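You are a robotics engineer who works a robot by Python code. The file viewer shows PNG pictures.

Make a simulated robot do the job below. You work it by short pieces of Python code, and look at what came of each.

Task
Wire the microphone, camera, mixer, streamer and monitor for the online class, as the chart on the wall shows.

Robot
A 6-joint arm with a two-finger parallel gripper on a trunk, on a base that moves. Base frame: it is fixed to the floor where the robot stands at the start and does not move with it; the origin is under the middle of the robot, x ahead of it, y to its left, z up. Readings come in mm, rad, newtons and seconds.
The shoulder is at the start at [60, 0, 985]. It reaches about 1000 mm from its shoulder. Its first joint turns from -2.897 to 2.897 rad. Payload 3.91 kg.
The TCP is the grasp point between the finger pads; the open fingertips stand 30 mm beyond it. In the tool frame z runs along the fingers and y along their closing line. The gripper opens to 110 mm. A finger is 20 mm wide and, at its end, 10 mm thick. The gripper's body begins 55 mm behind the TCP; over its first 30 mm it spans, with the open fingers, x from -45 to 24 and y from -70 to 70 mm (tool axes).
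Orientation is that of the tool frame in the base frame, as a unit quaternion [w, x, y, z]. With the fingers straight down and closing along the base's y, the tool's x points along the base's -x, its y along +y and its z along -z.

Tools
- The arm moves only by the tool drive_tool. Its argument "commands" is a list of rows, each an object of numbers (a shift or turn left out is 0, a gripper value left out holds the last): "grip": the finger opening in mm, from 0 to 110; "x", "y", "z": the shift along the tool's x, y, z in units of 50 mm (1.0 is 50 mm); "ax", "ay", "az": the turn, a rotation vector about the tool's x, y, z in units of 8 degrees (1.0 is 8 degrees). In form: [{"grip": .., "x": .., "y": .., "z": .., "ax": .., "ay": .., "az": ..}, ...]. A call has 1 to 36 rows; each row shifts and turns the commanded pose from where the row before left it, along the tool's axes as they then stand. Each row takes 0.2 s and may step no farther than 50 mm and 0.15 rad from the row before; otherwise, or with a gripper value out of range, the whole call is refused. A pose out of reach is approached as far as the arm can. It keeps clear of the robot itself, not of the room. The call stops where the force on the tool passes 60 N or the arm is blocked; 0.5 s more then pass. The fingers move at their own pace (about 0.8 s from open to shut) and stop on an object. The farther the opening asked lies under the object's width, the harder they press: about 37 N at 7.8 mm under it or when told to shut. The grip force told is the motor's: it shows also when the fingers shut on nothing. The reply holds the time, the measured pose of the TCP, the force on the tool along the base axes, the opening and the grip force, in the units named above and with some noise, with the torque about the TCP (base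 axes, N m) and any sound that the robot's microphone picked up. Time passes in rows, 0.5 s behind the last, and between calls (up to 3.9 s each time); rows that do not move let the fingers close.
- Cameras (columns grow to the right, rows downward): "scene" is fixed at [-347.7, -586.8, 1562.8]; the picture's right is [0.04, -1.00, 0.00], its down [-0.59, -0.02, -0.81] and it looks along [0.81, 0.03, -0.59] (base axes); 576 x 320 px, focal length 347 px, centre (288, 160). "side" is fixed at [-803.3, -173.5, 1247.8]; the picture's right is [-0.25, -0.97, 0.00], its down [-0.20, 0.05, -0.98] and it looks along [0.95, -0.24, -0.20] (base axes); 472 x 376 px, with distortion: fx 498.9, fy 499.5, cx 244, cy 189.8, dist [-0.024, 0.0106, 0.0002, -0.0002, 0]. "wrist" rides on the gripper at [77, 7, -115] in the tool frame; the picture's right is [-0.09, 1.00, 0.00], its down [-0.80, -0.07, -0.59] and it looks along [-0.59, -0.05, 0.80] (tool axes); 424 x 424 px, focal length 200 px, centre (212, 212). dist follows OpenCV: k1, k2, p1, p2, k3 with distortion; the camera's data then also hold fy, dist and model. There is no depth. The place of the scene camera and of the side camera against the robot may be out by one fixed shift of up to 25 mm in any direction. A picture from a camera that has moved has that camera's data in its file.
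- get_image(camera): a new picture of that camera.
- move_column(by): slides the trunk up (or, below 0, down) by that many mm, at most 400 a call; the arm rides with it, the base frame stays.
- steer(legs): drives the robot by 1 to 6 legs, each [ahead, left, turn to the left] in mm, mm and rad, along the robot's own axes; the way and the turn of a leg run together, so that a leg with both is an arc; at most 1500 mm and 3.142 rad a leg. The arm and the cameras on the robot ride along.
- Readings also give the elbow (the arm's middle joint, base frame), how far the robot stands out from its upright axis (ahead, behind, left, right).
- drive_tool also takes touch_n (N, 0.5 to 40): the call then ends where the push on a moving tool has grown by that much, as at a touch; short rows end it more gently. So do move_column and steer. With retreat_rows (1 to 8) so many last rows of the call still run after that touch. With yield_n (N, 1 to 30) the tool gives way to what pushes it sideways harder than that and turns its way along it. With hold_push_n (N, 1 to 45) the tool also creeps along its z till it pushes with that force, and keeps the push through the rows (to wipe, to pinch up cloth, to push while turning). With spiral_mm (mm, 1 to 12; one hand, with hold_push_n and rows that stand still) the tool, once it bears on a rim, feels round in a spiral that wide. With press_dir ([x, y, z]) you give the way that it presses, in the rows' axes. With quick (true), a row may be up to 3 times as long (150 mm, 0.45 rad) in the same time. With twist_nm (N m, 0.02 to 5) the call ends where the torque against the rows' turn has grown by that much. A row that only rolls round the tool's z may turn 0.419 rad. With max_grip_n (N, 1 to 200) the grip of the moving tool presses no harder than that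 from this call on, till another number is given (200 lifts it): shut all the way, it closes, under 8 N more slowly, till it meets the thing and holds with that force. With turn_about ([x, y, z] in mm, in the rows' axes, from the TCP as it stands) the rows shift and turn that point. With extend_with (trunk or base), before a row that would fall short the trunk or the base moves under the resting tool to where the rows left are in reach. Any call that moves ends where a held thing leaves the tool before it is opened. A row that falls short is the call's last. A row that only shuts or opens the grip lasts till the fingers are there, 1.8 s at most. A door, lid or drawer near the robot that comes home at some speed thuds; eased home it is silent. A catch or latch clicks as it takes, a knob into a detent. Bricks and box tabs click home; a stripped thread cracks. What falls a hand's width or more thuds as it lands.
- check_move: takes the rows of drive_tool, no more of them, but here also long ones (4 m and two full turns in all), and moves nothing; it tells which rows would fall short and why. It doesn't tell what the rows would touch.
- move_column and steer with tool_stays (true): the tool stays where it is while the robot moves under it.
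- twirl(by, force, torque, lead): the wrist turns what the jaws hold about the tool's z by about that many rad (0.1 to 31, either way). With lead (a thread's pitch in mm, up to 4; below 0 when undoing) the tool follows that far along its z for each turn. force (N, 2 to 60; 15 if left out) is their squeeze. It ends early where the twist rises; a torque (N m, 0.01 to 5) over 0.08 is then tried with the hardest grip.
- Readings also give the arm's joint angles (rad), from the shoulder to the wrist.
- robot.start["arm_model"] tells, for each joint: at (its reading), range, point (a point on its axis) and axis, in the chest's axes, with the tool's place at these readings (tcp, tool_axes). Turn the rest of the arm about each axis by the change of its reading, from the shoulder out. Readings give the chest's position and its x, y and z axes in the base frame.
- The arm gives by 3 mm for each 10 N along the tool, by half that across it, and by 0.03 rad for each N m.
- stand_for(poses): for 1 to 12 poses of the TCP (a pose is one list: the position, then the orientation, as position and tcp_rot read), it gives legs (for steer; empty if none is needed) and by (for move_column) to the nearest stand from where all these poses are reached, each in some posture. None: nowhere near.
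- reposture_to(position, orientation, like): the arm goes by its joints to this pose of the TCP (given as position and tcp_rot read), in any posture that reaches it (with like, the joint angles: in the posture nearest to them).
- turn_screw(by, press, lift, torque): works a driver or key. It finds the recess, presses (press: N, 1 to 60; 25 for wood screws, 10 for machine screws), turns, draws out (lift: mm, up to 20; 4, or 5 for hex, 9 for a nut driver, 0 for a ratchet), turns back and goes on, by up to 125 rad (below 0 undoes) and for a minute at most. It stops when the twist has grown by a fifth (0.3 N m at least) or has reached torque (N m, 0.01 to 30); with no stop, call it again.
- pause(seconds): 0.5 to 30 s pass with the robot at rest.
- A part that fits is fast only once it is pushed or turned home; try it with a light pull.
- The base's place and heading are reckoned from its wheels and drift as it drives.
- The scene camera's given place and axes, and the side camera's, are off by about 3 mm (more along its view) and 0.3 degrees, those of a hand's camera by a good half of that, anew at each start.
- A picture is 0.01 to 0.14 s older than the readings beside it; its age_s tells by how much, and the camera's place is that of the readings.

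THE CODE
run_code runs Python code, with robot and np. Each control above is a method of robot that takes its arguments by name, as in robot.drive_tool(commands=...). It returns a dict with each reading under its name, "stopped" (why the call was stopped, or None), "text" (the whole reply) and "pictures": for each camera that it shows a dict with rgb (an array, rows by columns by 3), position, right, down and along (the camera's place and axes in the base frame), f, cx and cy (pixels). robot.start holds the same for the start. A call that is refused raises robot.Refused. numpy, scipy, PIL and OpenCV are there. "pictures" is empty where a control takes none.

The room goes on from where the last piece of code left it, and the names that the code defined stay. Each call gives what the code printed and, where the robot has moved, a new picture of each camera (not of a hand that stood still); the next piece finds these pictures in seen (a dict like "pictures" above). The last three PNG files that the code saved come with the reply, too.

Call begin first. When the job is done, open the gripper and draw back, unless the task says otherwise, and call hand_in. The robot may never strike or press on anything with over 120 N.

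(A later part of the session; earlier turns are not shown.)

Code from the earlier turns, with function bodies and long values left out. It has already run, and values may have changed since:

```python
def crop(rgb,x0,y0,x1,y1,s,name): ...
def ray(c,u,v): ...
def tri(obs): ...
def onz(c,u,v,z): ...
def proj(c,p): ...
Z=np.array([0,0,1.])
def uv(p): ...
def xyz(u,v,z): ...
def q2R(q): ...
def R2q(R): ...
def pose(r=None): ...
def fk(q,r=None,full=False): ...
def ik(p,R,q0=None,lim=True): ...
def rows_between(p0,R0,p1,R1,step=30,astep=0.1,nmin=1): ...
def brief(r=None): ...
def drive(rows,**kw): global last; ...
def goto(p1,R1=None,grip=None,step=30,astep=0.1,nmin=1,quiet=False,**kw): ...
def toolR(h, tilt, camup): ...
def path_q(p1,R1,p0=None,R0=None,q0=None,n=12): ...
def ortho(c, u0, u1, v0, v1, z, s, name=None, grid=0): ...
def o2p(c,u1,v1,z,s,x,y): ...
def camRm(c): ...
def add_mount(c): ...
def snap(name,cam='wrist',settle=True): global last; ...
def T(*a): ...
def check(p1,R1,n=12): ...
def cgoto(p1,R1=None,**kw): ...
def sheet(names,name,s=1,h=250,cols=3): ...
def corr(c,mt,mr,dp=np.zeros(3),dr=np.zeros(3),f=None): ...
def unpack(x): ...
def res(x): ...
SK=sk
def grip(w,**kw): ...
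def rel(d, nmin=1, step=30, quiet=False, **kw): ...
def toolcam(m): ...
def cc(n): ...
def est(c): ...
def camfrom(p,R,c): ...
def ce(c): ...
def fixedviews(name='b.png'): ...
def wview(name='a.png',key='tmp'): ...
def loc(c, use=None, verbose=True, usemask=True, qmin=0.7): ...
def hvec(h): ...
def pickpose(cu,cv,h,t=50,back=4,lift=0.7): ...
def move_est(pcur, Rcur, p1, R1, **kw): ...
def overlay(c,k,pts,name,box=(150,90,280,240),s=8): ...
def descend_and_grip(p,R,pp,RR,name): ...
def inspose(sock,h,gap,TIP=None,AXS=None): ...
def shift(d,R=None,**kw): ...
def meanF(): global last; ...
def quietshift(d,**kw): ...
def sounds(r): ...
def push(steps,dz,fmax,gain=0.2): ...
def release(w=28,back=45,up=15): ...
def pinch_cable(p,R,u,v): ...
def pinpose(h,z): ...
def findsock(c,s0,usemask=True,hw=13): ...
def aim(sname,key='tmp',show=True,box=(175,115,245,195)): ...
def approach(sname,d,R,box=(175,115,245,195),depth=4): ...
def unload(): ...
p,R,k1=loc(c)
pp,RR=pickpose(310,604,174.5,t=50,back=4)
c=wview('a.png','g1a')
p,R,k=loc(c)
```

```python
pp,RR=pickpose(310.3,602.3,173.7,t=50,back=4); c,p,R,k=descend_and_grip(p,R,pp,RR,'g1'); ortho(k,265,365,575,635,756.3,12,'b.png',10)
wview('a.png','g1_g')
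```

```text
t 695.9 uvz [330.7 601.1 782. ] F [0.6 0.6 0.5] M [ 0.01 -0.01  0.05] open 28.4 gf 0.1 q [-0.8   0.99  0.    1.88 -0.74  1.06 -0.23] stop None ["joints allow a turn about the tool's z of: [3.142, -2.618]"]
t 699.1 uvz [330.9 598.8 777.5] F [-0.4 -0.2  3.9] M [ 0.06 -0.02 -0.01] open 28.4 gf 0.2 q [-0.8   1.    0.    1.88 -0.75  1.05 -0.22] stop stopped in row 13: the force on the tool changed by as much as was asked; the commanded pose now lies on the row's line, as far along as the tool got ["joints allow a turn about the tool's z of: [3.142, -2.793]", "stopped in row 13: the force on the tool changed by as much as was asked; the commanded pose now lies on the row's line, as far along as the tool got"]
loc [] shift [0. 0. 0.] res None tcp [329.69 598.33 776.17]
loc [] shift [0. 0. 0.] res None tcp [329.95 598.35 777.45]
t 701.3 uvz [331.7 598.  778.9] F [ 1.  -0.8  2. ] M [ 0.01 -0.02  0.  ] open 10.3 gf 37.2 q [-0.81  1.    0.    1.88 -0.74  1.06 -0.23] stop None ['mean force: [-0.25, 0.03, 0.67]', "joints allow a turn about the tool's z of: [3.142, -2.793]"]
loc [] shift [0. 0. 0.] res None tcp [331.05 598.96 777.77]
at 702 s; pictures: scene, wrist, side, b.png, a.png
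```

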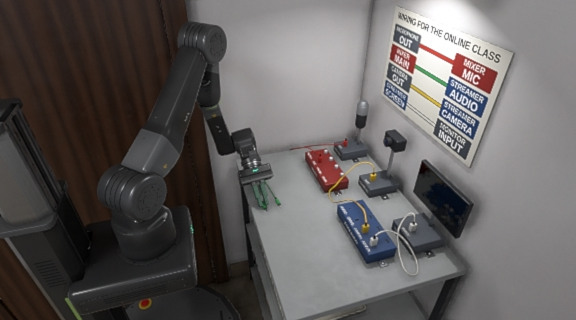

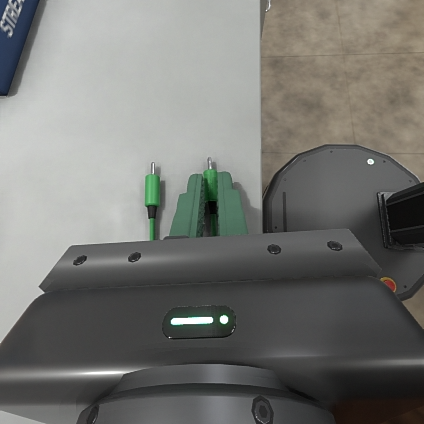

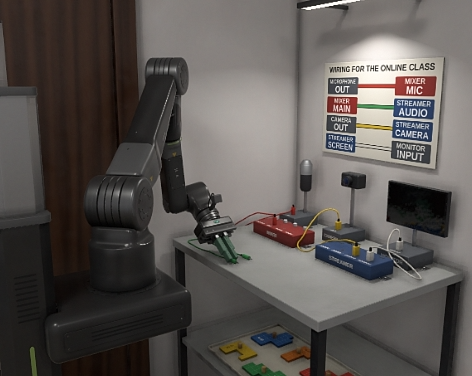

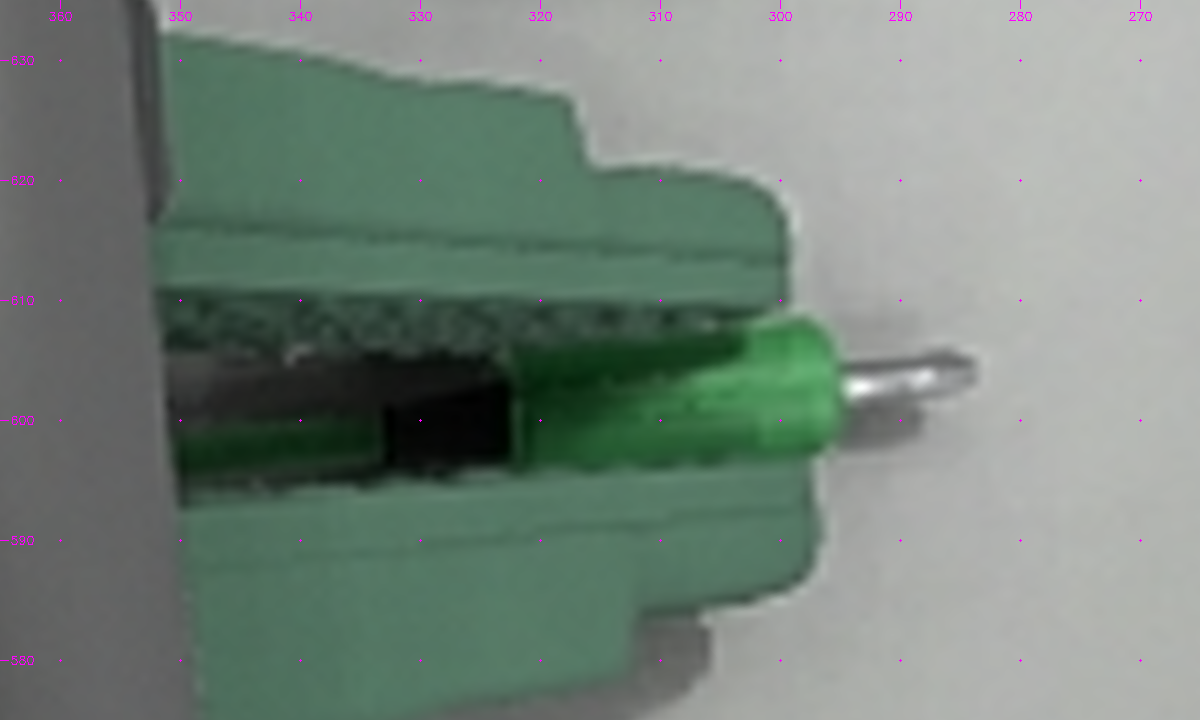

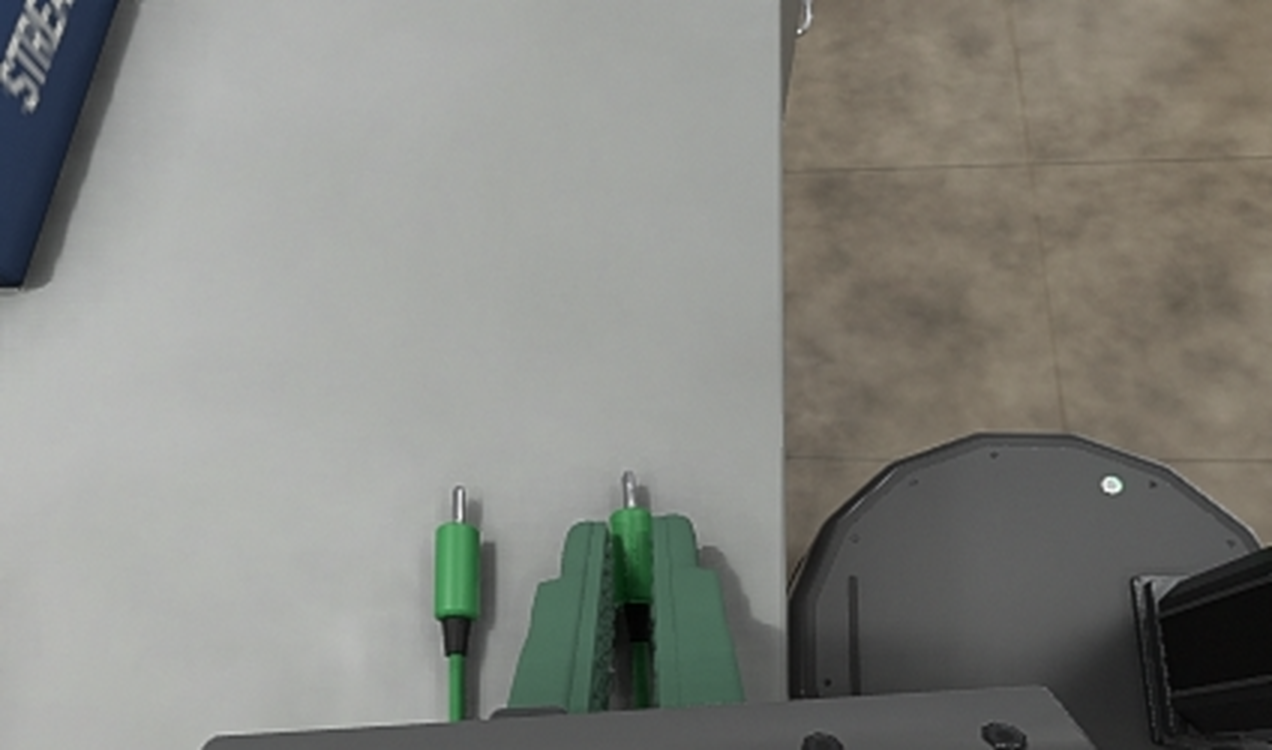

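```python
TIP=R.T@(xyz(284.0,604.2,756.3)-p); AXS=R.T@hvec(173.7);print(TIP,AXS)
rel((0,0,70),step=15)
p,R=pose()
for h in (45,55,65,75,110,120,130,140):
    pi_,Ri=inspose(SK['MAIN'],h,25)
    print(h,uv(pi_).round(1),check(pi_+70*Z,Ri))
```

```text
[13.82  -0.323 50.112] [ 0.64  -0.007  0.768]
t 703.7 uvz [332.1 600.9 847.7] F [-0.5  0.  -0.8] M [-0.03 -0.03 -0.02] open 10.3 gf 36.8 q [-0.81  0.83  0.    1.89 -0.69  1.18 -0.34] stop None ["joints allow a turn about the tool's z of: [3.316, -2.618]"]
45 [327.8 833.1 862.6] (np.True_, 0.21, array([-0.13,  0.66,  0.  ,  1.44,  0.77,  0.6 , -1.21]), 'maxu', np.float64(471.0), 'maxv', np.float64(772.0), 'minz', np.float64(953.0))
55 [330.7 830.7 862.6] (np.True_, 0.24, array([-0.19,  0.63,  0.  ,  1.5 ,  0.68,  0.45, -0.96]), 'maxu', np.float64(472.0), 'maxv', np.float64(760.0), 'minz', np.float64(953.0))
65 [333.9 828.8 862.6] (np.True_, 0.23, array([-0.26,  0.62,  0.  ,  1.57,  0.44,  0.29, -0.56]), 'maxu', np.float64(473.0), 'maxv', np.float64(751.0), 'minz', np.float64(953.0))
75 [337.4 827.5 862.6] (np.True_, 0.15, array([-0.33,  0.63,  0.  ,  1.7 , -0.27,  0.12,  0.32]), 'maxu', np.float64(474.0), 'maxv', np.float64(744.0), 'minz', np.float64(952.0))
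110 [350.3 828.1 862.6] (np.True_, 0.33, array([-0.43,  0.68,  0.  ,  1.72, -1.19,  0.49,  1.79]), 'maxu', np.float64(479.0), 'maxv', np.float64(747.0), 'minz', np.float64(950.0))
120 [353.7 829.7 862.6] (np.True_, 0.28, array([-0.48,  0.72,  0.  ,  1.65, -1.08,  0.65,  1.85]), 'maxu', np.float64(480.0), 'maxv', np.float64(754.0), 'minz', np.float64(949.0))
130 [356.8 831.8 862.6] (np.True_, 0.25, array([-0.51,  0.75,  0.  ,  1.56, -0.97,  0.8 ,  1.9 ]), 'maxu', np.float64(482.0), 'maxv', np.float64(765.0), 'minz', np.float64(948.0))
140 [359.4 834.5 862.6] (np.True_, 0.24, array([-0.53,  0.8 ,  0.  ,  1.47, -0.88,  0.95,  1.96]), 'maxu', np.float64(484.0), 'maxv', np.float64(778.0), 'minz', np.float64(947.0))
at 704 s; pictures: scene, wrist, side
```

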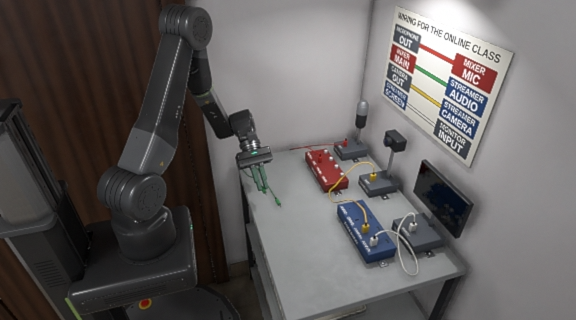

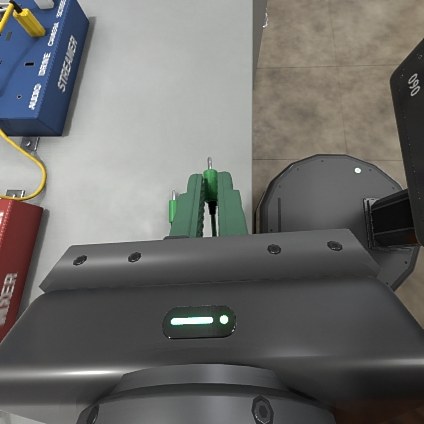

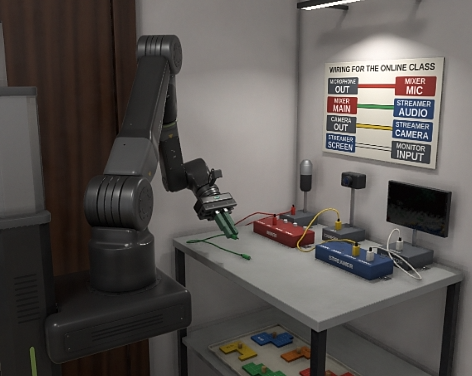

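```python
cgoto(xyz(345,670,905),toolR(215,0,True),step=20)
pi_,Ri=inspose(SK['MAIN'],50,25)
cgoto(pi_+xyz(0,-50,35),Ri,step=20)
cgoto(pi_,Ri,step=12)
d,p,R=aim('MAIN');fixedviews('a.png');wview('b.png','tmp')
```

```text
t 706.6 uvz [343.1 668.3 905.4] F [-0.2 -0.4 -0.7] M [ 0.01 -0.03 -0.01] open 10.3 gf 37.3 q [-0.45  0.55  0.    1.7   0.01  0.89 -0.52] stop None ["joints allow a turn about the tool's z of: [3.491, -2.443]"]
t 708.9 uvz [330.7 784.7 896.9] F [ 0.5 -0.   0.3] M [0.02 0.01 0.01] open 10.3 gf 37.1 q [-0.17  0.63  0.    1.62  0.9   0.43 -1.29] stop None ["joints allow a turn about the tool's z of: [4.189, -1.571]"]
t 711.0 uvz [329.6 830.6 863. ] F [ 0.8 -0.5 -0.3] M [ 0.02 -0.02 -0.03] open 10.3 gf 37.2 q [-0.14  0.77  0.    1.49  0.96  0.44 -1.36] stop None ["joints allow a turn about the tool's z of: [4.363, -1.571]"]
loc ['MAIN', 'PHONES'] shift [-0.56  0.09 -0.68] res 0.05 tcp [328.75 830.31 862.55]
sock seen [0. 0. 0.] q 0.78 tip [342.69 847.08 815.36] d [  0.29   1.2  -25.05] axis [ 0.004  0.006 -1.   ] yaxis [ 0.768 -0.64   0.007]
at 713 s; pictures: scene, wrist, side, c.png, a.png, b.png
```

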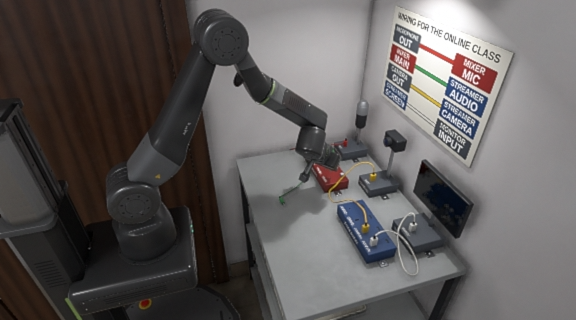

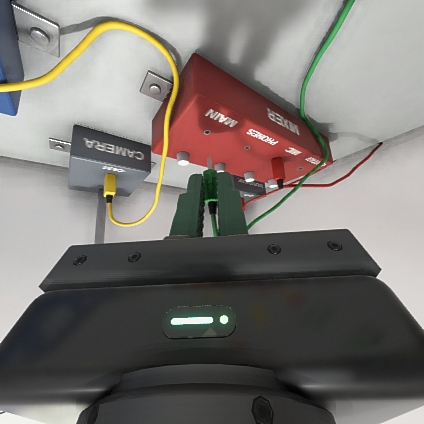

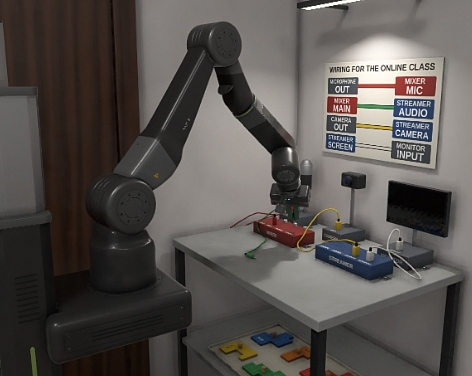

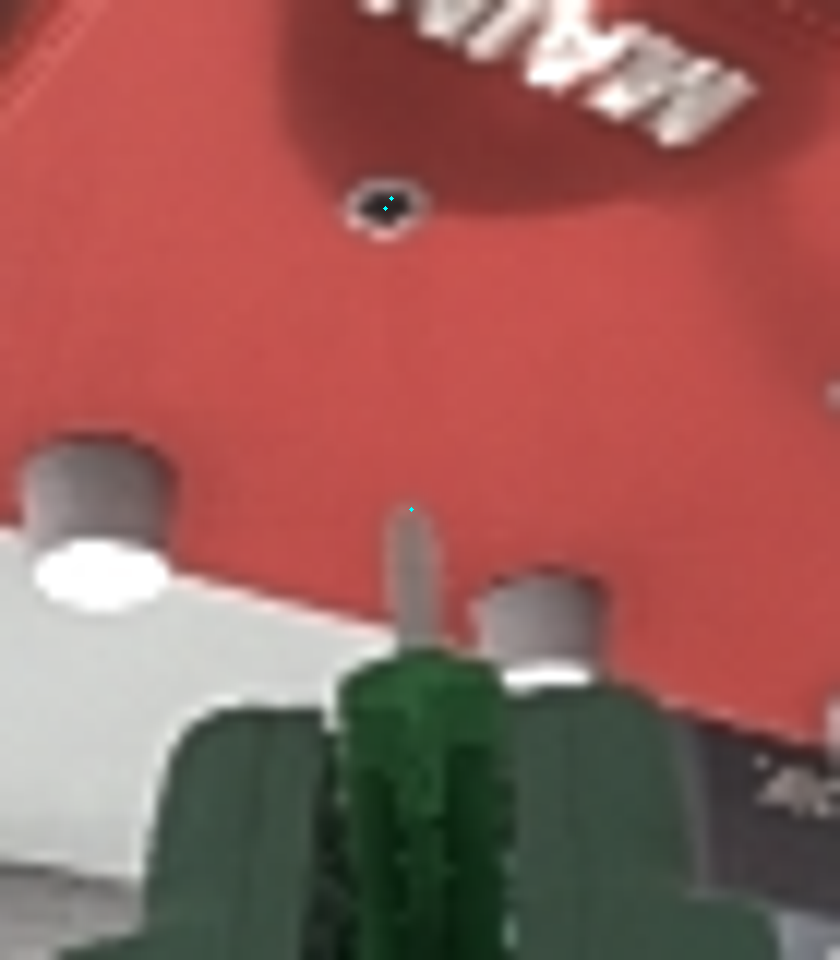

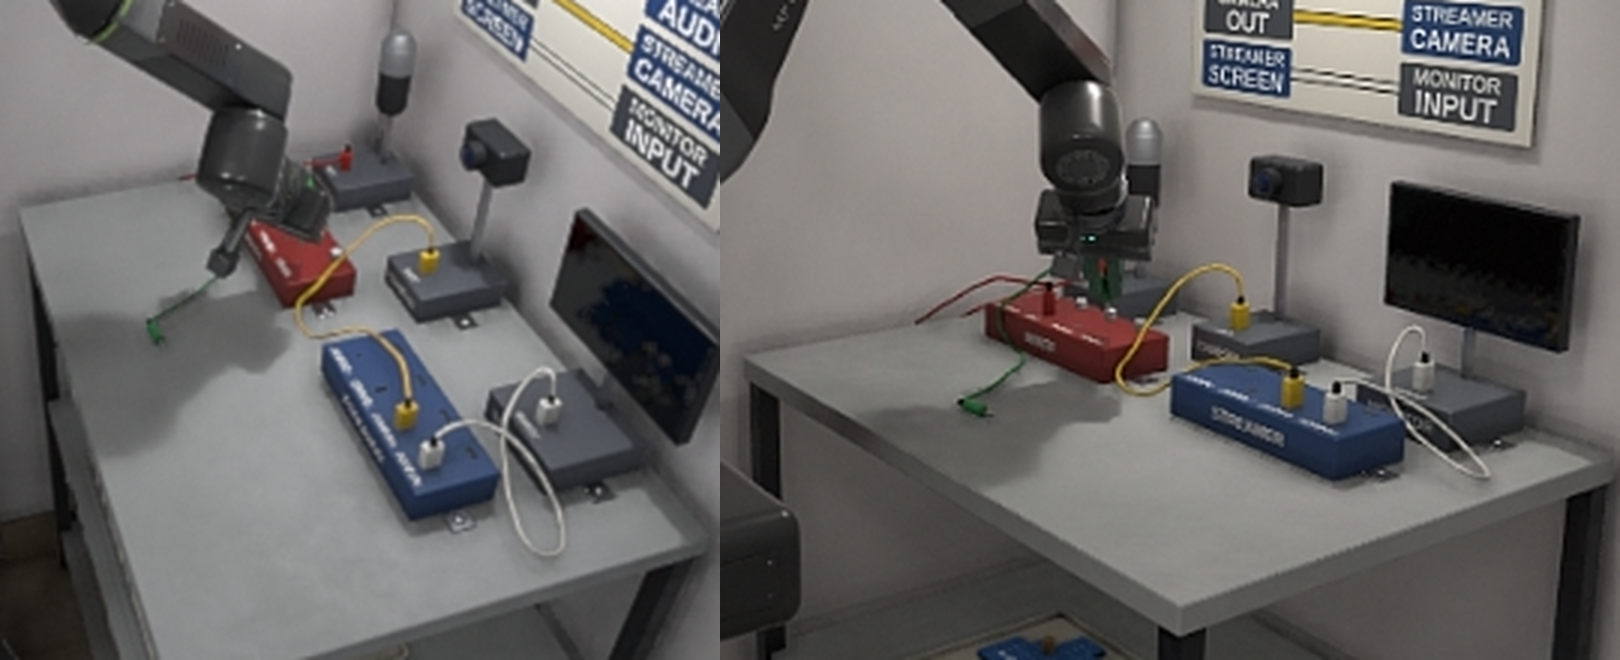

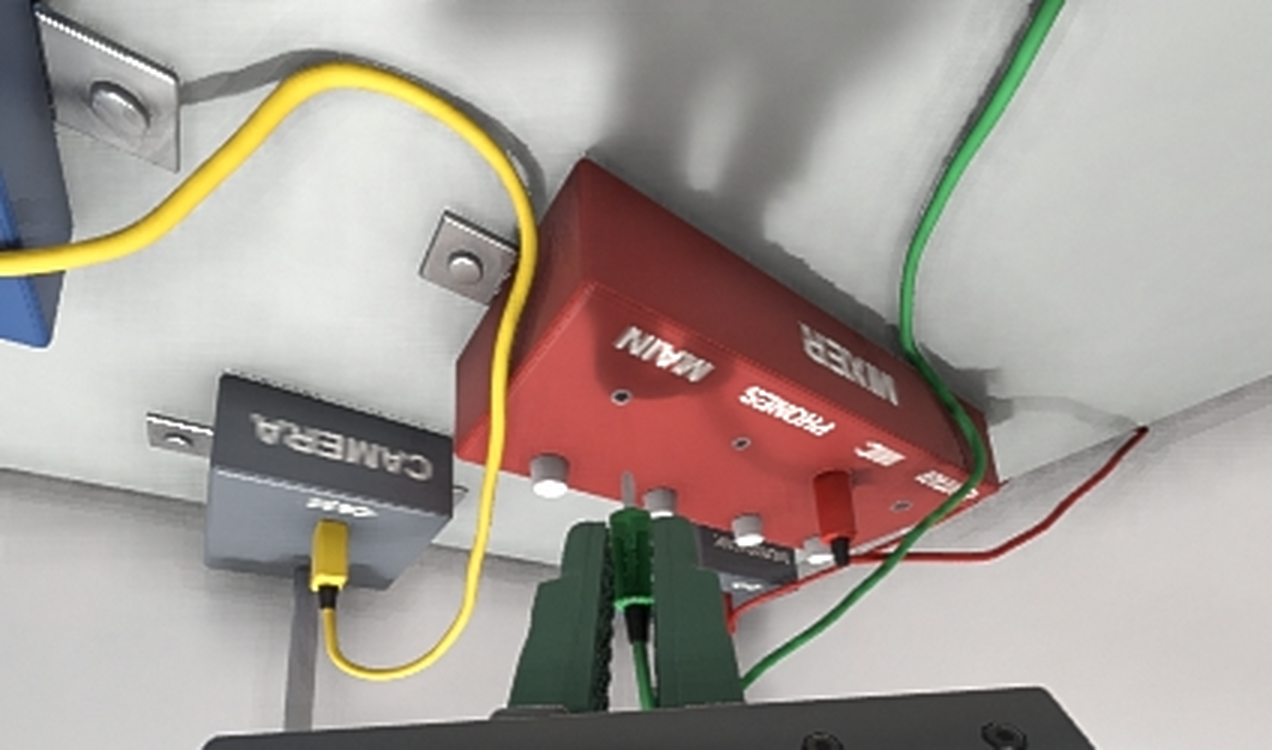

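```python
d,p,R=approach('MAIN',d,R)
```

```text
t 714.2 uvz [330.  832.  848.4] F [-0.4 -0.7 -0.2] M [ 0.05 -0.04 -0.01] open 10.2 gf 36.9 q [-0.14  0.8   0.    1.49  1.01  0.43 -1.41] stop None ["joints allow a turn about the tool's z of: [4.363, -1.571]"]
loc ['PHONES'] shift [ 0.27 -0.79 -0.45] res 0.01 tcp [329.65 830.59 848.14]
sock seen [ 0.17 -0.08  0.  ] q 0.69 tip [343.54 847.36 800.93] d [ -0.56   0.92 -10.63] axis [ 0.003  0.006 -1.   ] yaxis [ 0.769 -0.64   0.006]
t 715.6 uvz [330.1 833.2 841.4] F [-0.6 -0.3  0. ] M [-0.   -0.05  0.02] open 10.2 gf 37.3 q [-0.13  0.81  0.    1.48  1.03  0.42 -1.44] stop None ["joints allow a turn about the tool's z of: [4.363, -1.571]"]
loc ['PHONES'] shift [-0.28 -0.07 -0.76] res 0.02 tcp [328.38 832.5  840.88]
sock seen [0.33 0.42 0.  ] q 0.7 tip [342.27 849.24 793.67] d [ 0.71 -0.97 -3.37] axis [ 0.003  0.005 -1.   ] yaxis [ 0.769 -0.64   0.006]
t 716.9 uvz [331.5 831.9 840.8] F [-0.1  0.1  0. ] M [-0.03  0.01  0.01] open 10.2 gf 37.4 q [-0.13  0.81  0.    1.49  1.03  0.42 -1.44] stop None ["joints allow a turn about the tool's z of: [4.363, -1.571]"]
t 719.2 uvz [331.  832.6 835.4] F [1.8 0.8 1.6] M [-0.07  0.09  0.02] open 10.2 gf 37.2 q [-0.13  0.83  0.    1.48  1.07  0.42 -1.48] stop None ["joints allow a turn about the tool's z of: [4.363, -1.571]"]
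[2.22  1.148 2.21 ]
loc [] shift [0. 0. 0.] res None tcp [330.2  831.76 834.71]
sock seen [2.08 1.58 0.  ] q 0.48 tip [344.31 848.67 787.63] d [-1.33 -0.4   2.68] axis [ 0.007  0.009 -1.   ] yaxis [ 0.767 -0.641  0.007]
at 721 s; pictures: scene, wrist, side, c.png
```

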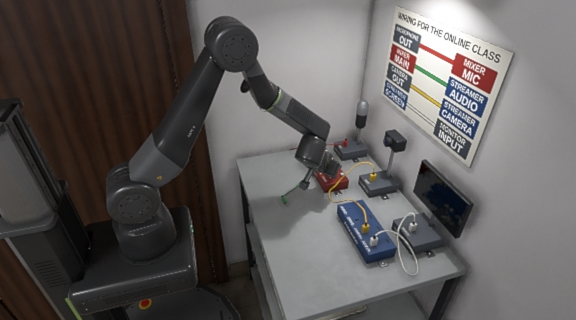

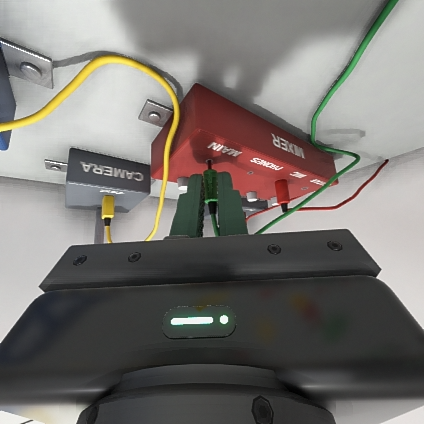

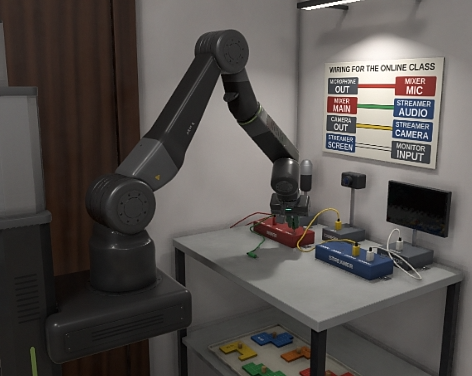

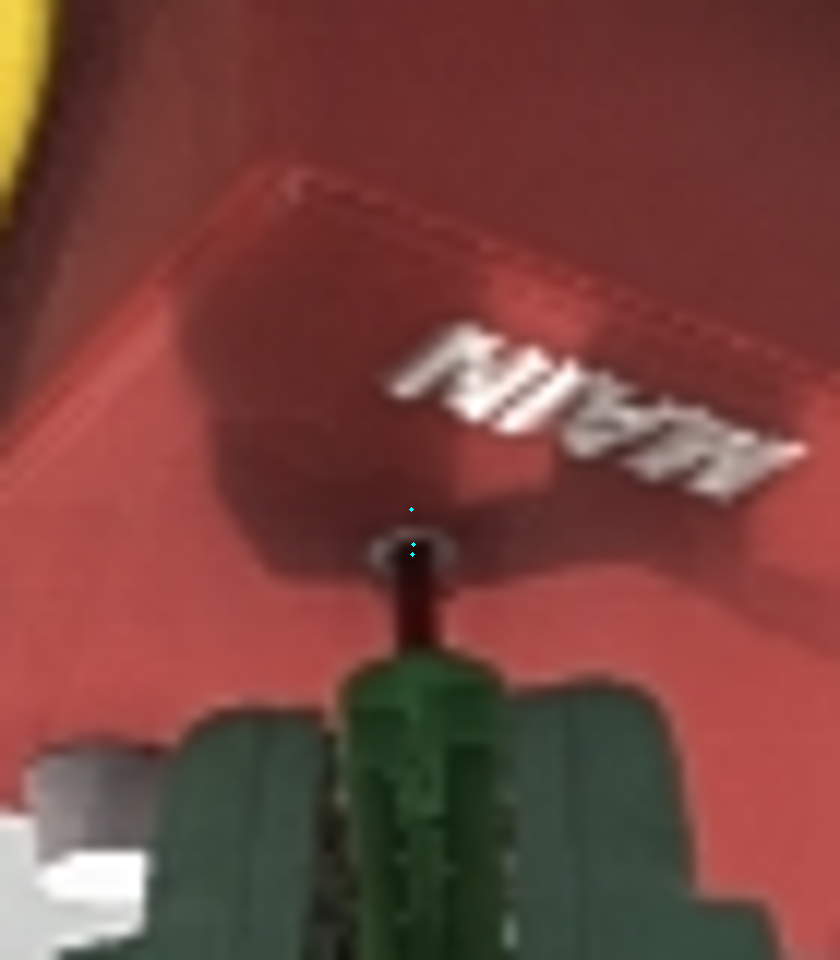

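```python
F=push(9,2,15);d,p,R=aim('MAIN')
```

```text
0 tip [344.7 849.3 786. ] F [ 2.5 -0.9  3.9] M [-0.02  0.12  0.02] [] None
1 tip [346.5 849.4 783.9] F [-1.6 -0.   2.8] M [-0.01 -0.1  -0.04] [] None
2 tip [345.4 849.3 781.2] F [-0.8 -0.2  6.2] M [-0.09  0.06 -0.01] [] None
3 tip [345.7 849.3 781.7] F [1.8 0.  9.4] M [-0.15  0.22  0.  ] [] None
4 tip [345.4 848.4 779.1] F [ 0.2 -0.3  7.7] M [-0.11  0.1   0.  ] [] None
5 tip [345.6 850.1 776.9] F [-0.2 -0.2  8.3] M [-0.13  0.13  0.01] ['heard: snap'] None
6 tip [345.5 850.2 776.9] F [ 0.2 -0.3 12.2] M [-0.16  0.21 -0.03] [] None
7 tip [345.6 850.2 776.9] F [ 0.4 -0.6 14.2] M [-0.19  0.21  0.03] [] None
8 tip [345.6 850.2 776.9] F [ 0.6 -0.7 20.4] M [-0.23  0.28  0.02] [] None
loc ['PHONES'] shift [-0.27  0.06 -0.56] res 0.01 tcp [329.99 831.84 822.75]
sock seen [0.17 4.67 0.  ] q 0.33 tip [344.45 849.18 775.93] d [-1.47 -0.91 14.37] axis [ 0.015  0.018 -1.   ] yaxis [ 0.768 -0.64   0.007]
at 739 s; pictures: scene, wrist, side, c.png
```

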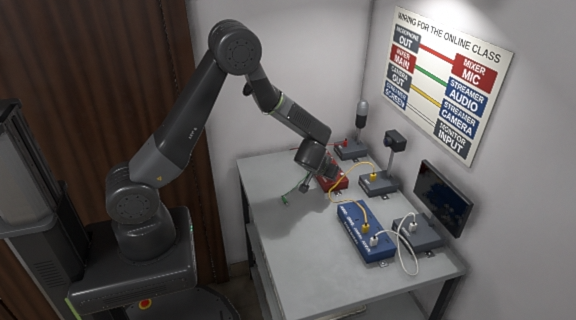

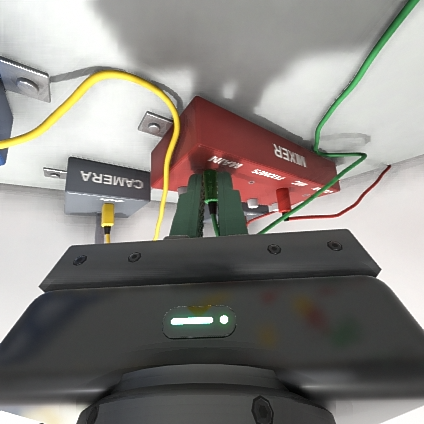

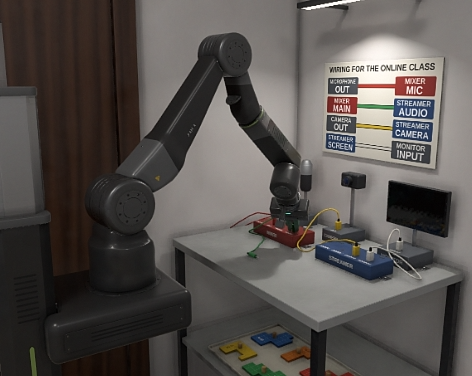

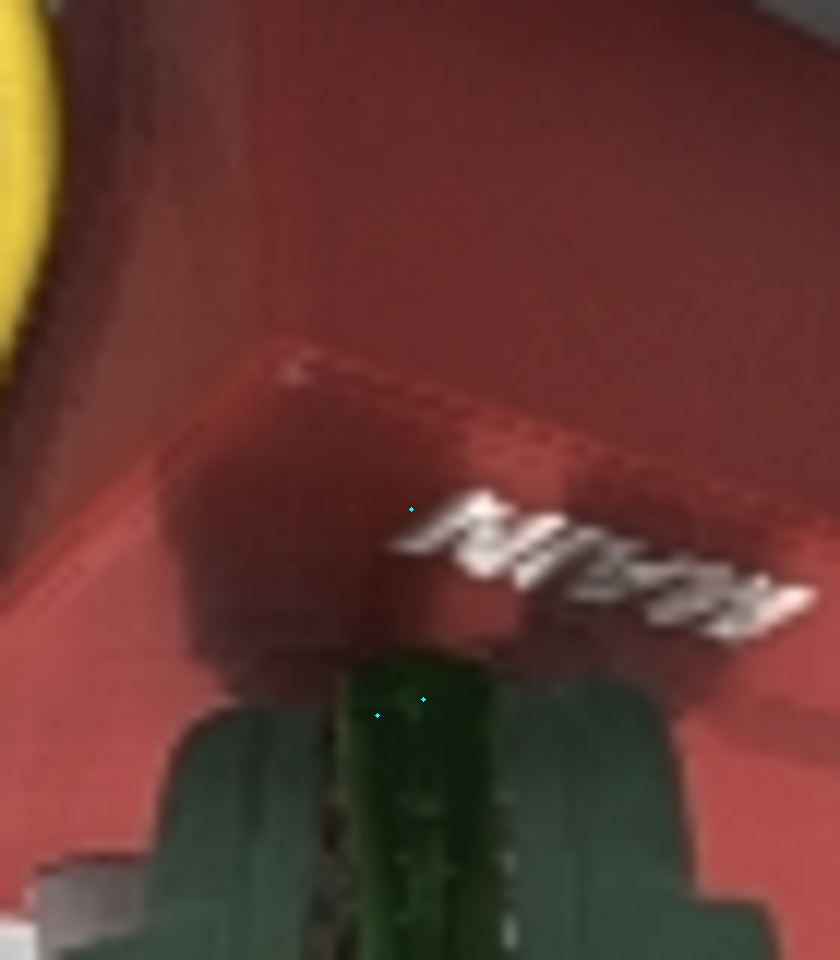

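```python
release(w=26,back=55,up=10)
c=snap('gm');wview('b.png','gm');fixedviews('a.png')
```

```text
unloaded [ 0.6 -1.4  3.8]
t 748.1 uvz [307.7 804.  876.5] F [ 0.2 -0.3  0.5] M [-0.03 -0.01 -0.01] open 26.0 gf 0.1 q [-0.1   0.7   0.    1.57  0.99  0.46 -1.42] stop None ["joints allow a turn about the tool's z of: [4.363, -1.571]"]
at 749 s; pictures: scene, wrist, side, b.png, a.png
```

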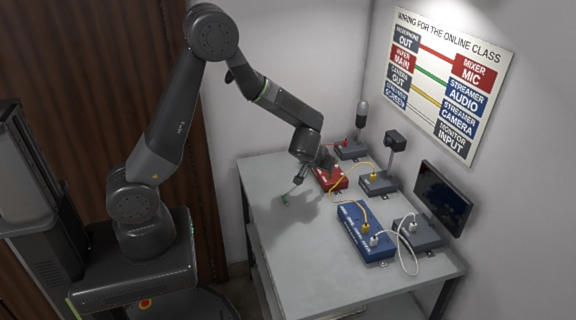

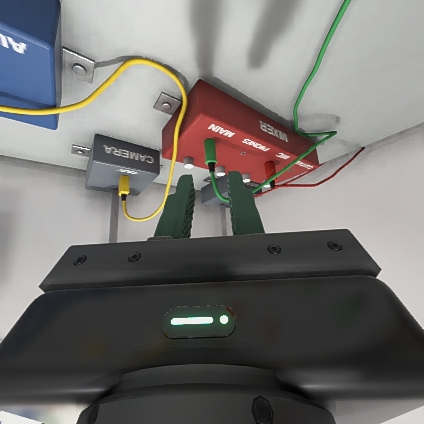

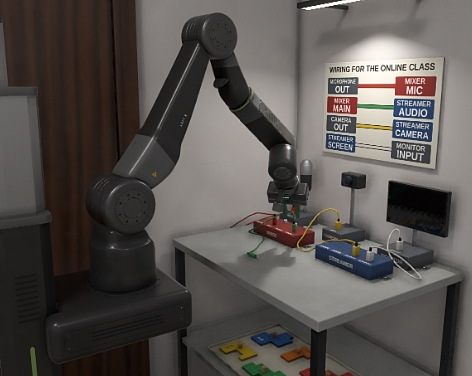

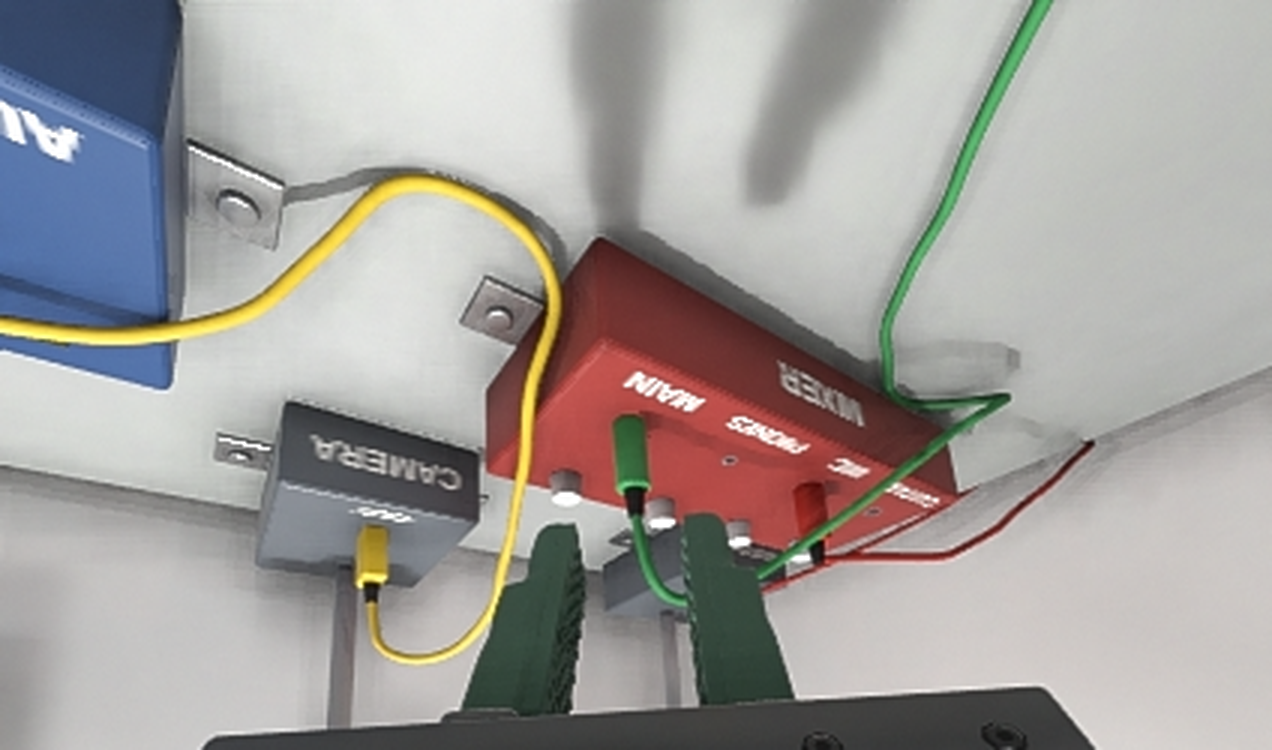

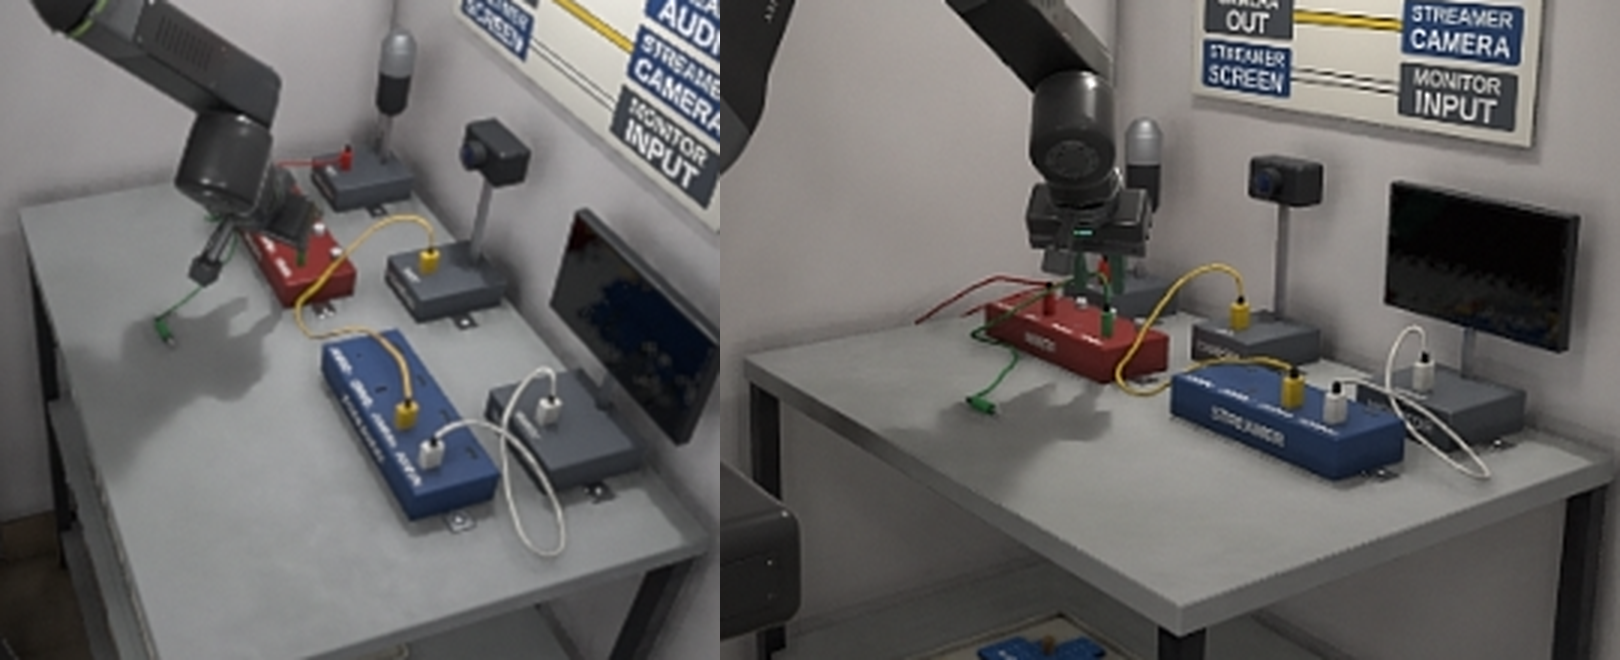

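```python
p,R=pose()
cgoto(p+xyz(0,-50,50),R,step=15)
cgoto(xyz(340,680,900),toolR(200,0,True),step=20)
cgoto(xyz(345,665,850),toolR(172,35,True),step=20)
c=snap('g2l');p,R,k=loc(c);ortho(k,240,440,600,760,756.3,6,'b.png',20);wview('a.png','g2l')
```

```text
t 750.6 uvz [309.1 755.1 926. ] F [ 0.2  0.2 -0.5] M [0.04 0.02 0.01] open 26.0 gf 0.0 q [-0.12  0.53  0.    1.7   0.91  0.47 -1.31] stop None ["joints allow a turn about the tool's z of: [4.189, -1.571]"]
t 752.8 uvz [339.6 679.2 900.8] F [ 0.  -0.1 -0.1] M [-0.01 -0.03 -0.03] open 26.0 gf 0.0 q [-0.44  0.57  0.    1.69 -0.01  0.88 -0.79] stop None ["joints allow a turn about the tool's z of: [3.665, -2.094]"]
t 755.4 uvz [345.7 665.7 848.1] F [ 0.2 -0.6 -0.3] M [ 0.   -0.04 -0.01] open 26.0 gf 0.0 q [-0.67  0.79  0.    1.76 -0.61  1.02 -0.61] stop None ["joints allow a turn about the tool's z of: [3.491, -2.269]"]
loc [] shift [0. 0. 0.] res None tcp [344.32 665.29 847.86]
at 756 s; pictures: scene, wrist, side, b.png, a.png
```

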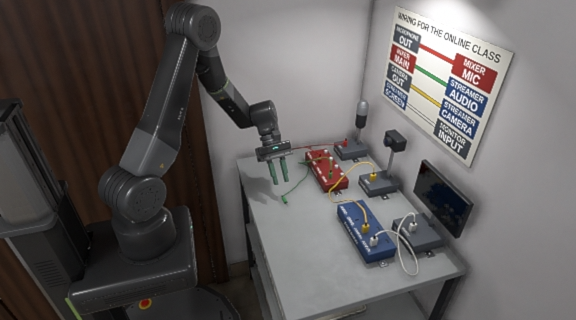

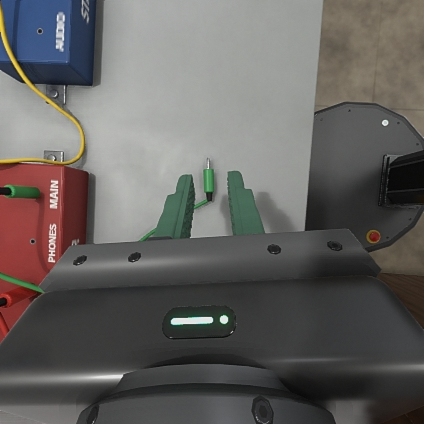

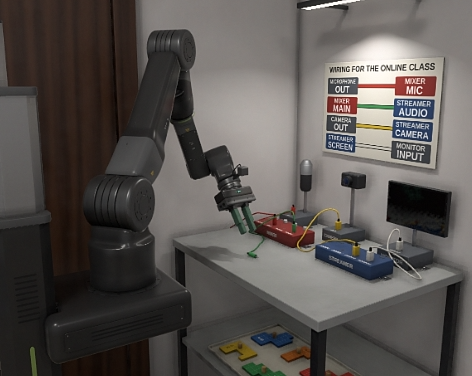

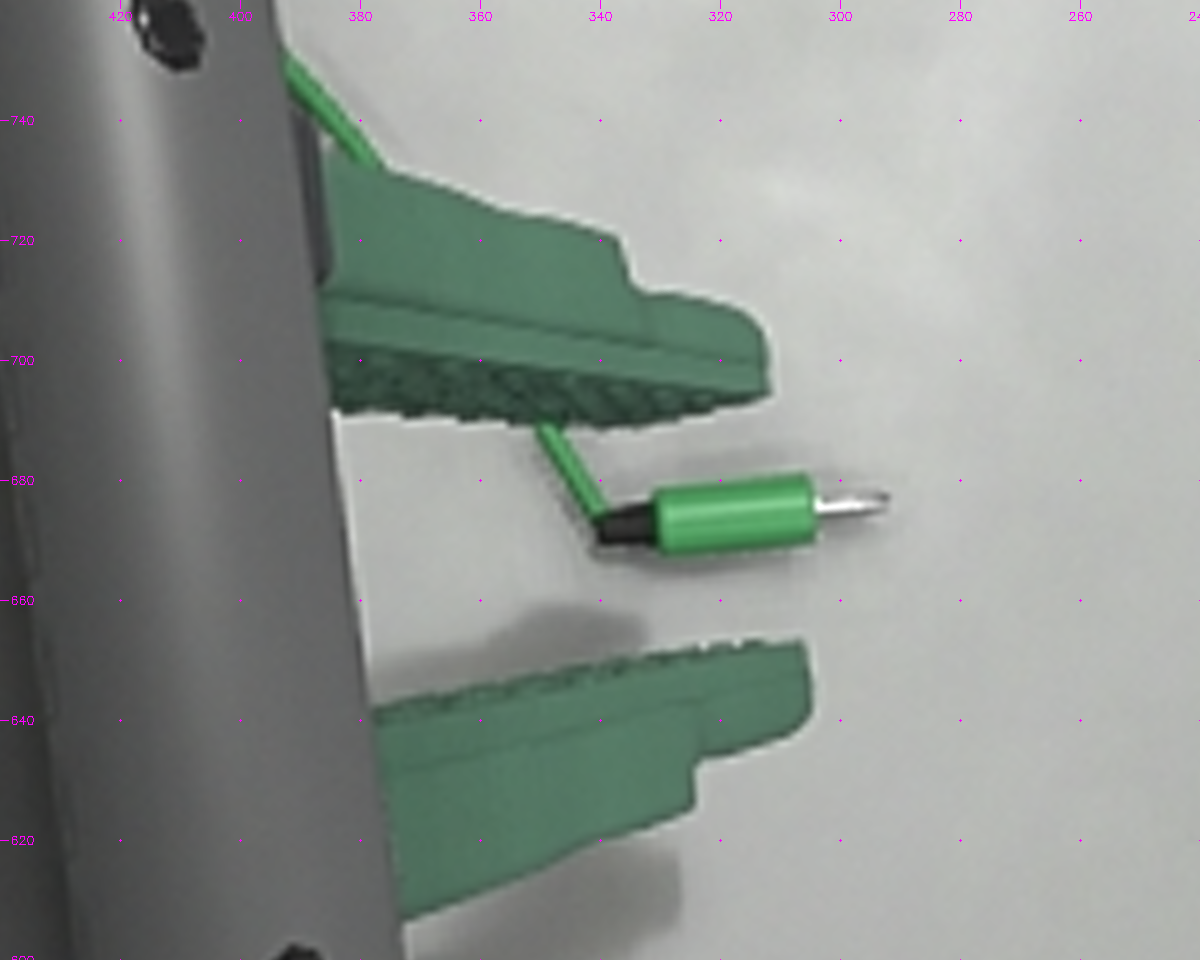

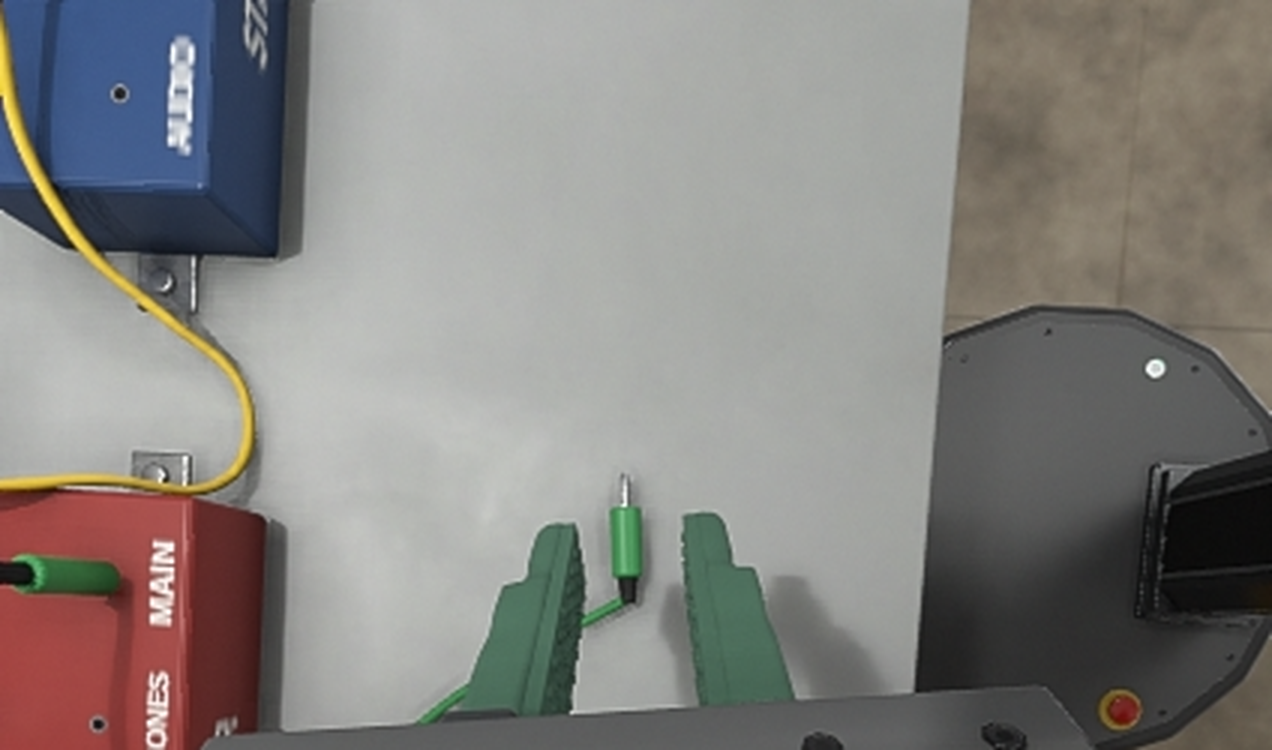

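```python
pp,RR=pickpose(317.7,674.3,174.5,t=50,back=4)
print(check(pp+25*Z,RR))
cgoto(pp+25*Z,RR,step=12,grip=28)
c=snap('g2a');p,R,k=loc(c);ortho(k,270,370,645,705,756.3,12,'b.png',10);fixedviews('a.png')
```

```text
(np.True_, 0.02, array([-0.7 ,  1.  ,  0.  ,  1.69, -0.76,  1.17, -0.4 ]), 'maxu', np.float64(494.0), 'maxv', np.float64(662.0), 'minz', np.float64(890.0))
t 757.8 uvz [336.6 672.5 804.6] F [ 0.5 -0.4  0.1] M [-0.03  0.   -0.01] open 28.0 gf 0.1 q [-0.7   0.99  0.    1.7  -0.76  1.17 -0.4 ] stop None ["joints allow a turn about the tool's z of: [3.316, -2.618]"]
loc [] shift [0. 0. 0.] res None tcp [336.27 671.74 803.94]
at 758 s; pictures: scene, wrist, side, b.png, a.png
```

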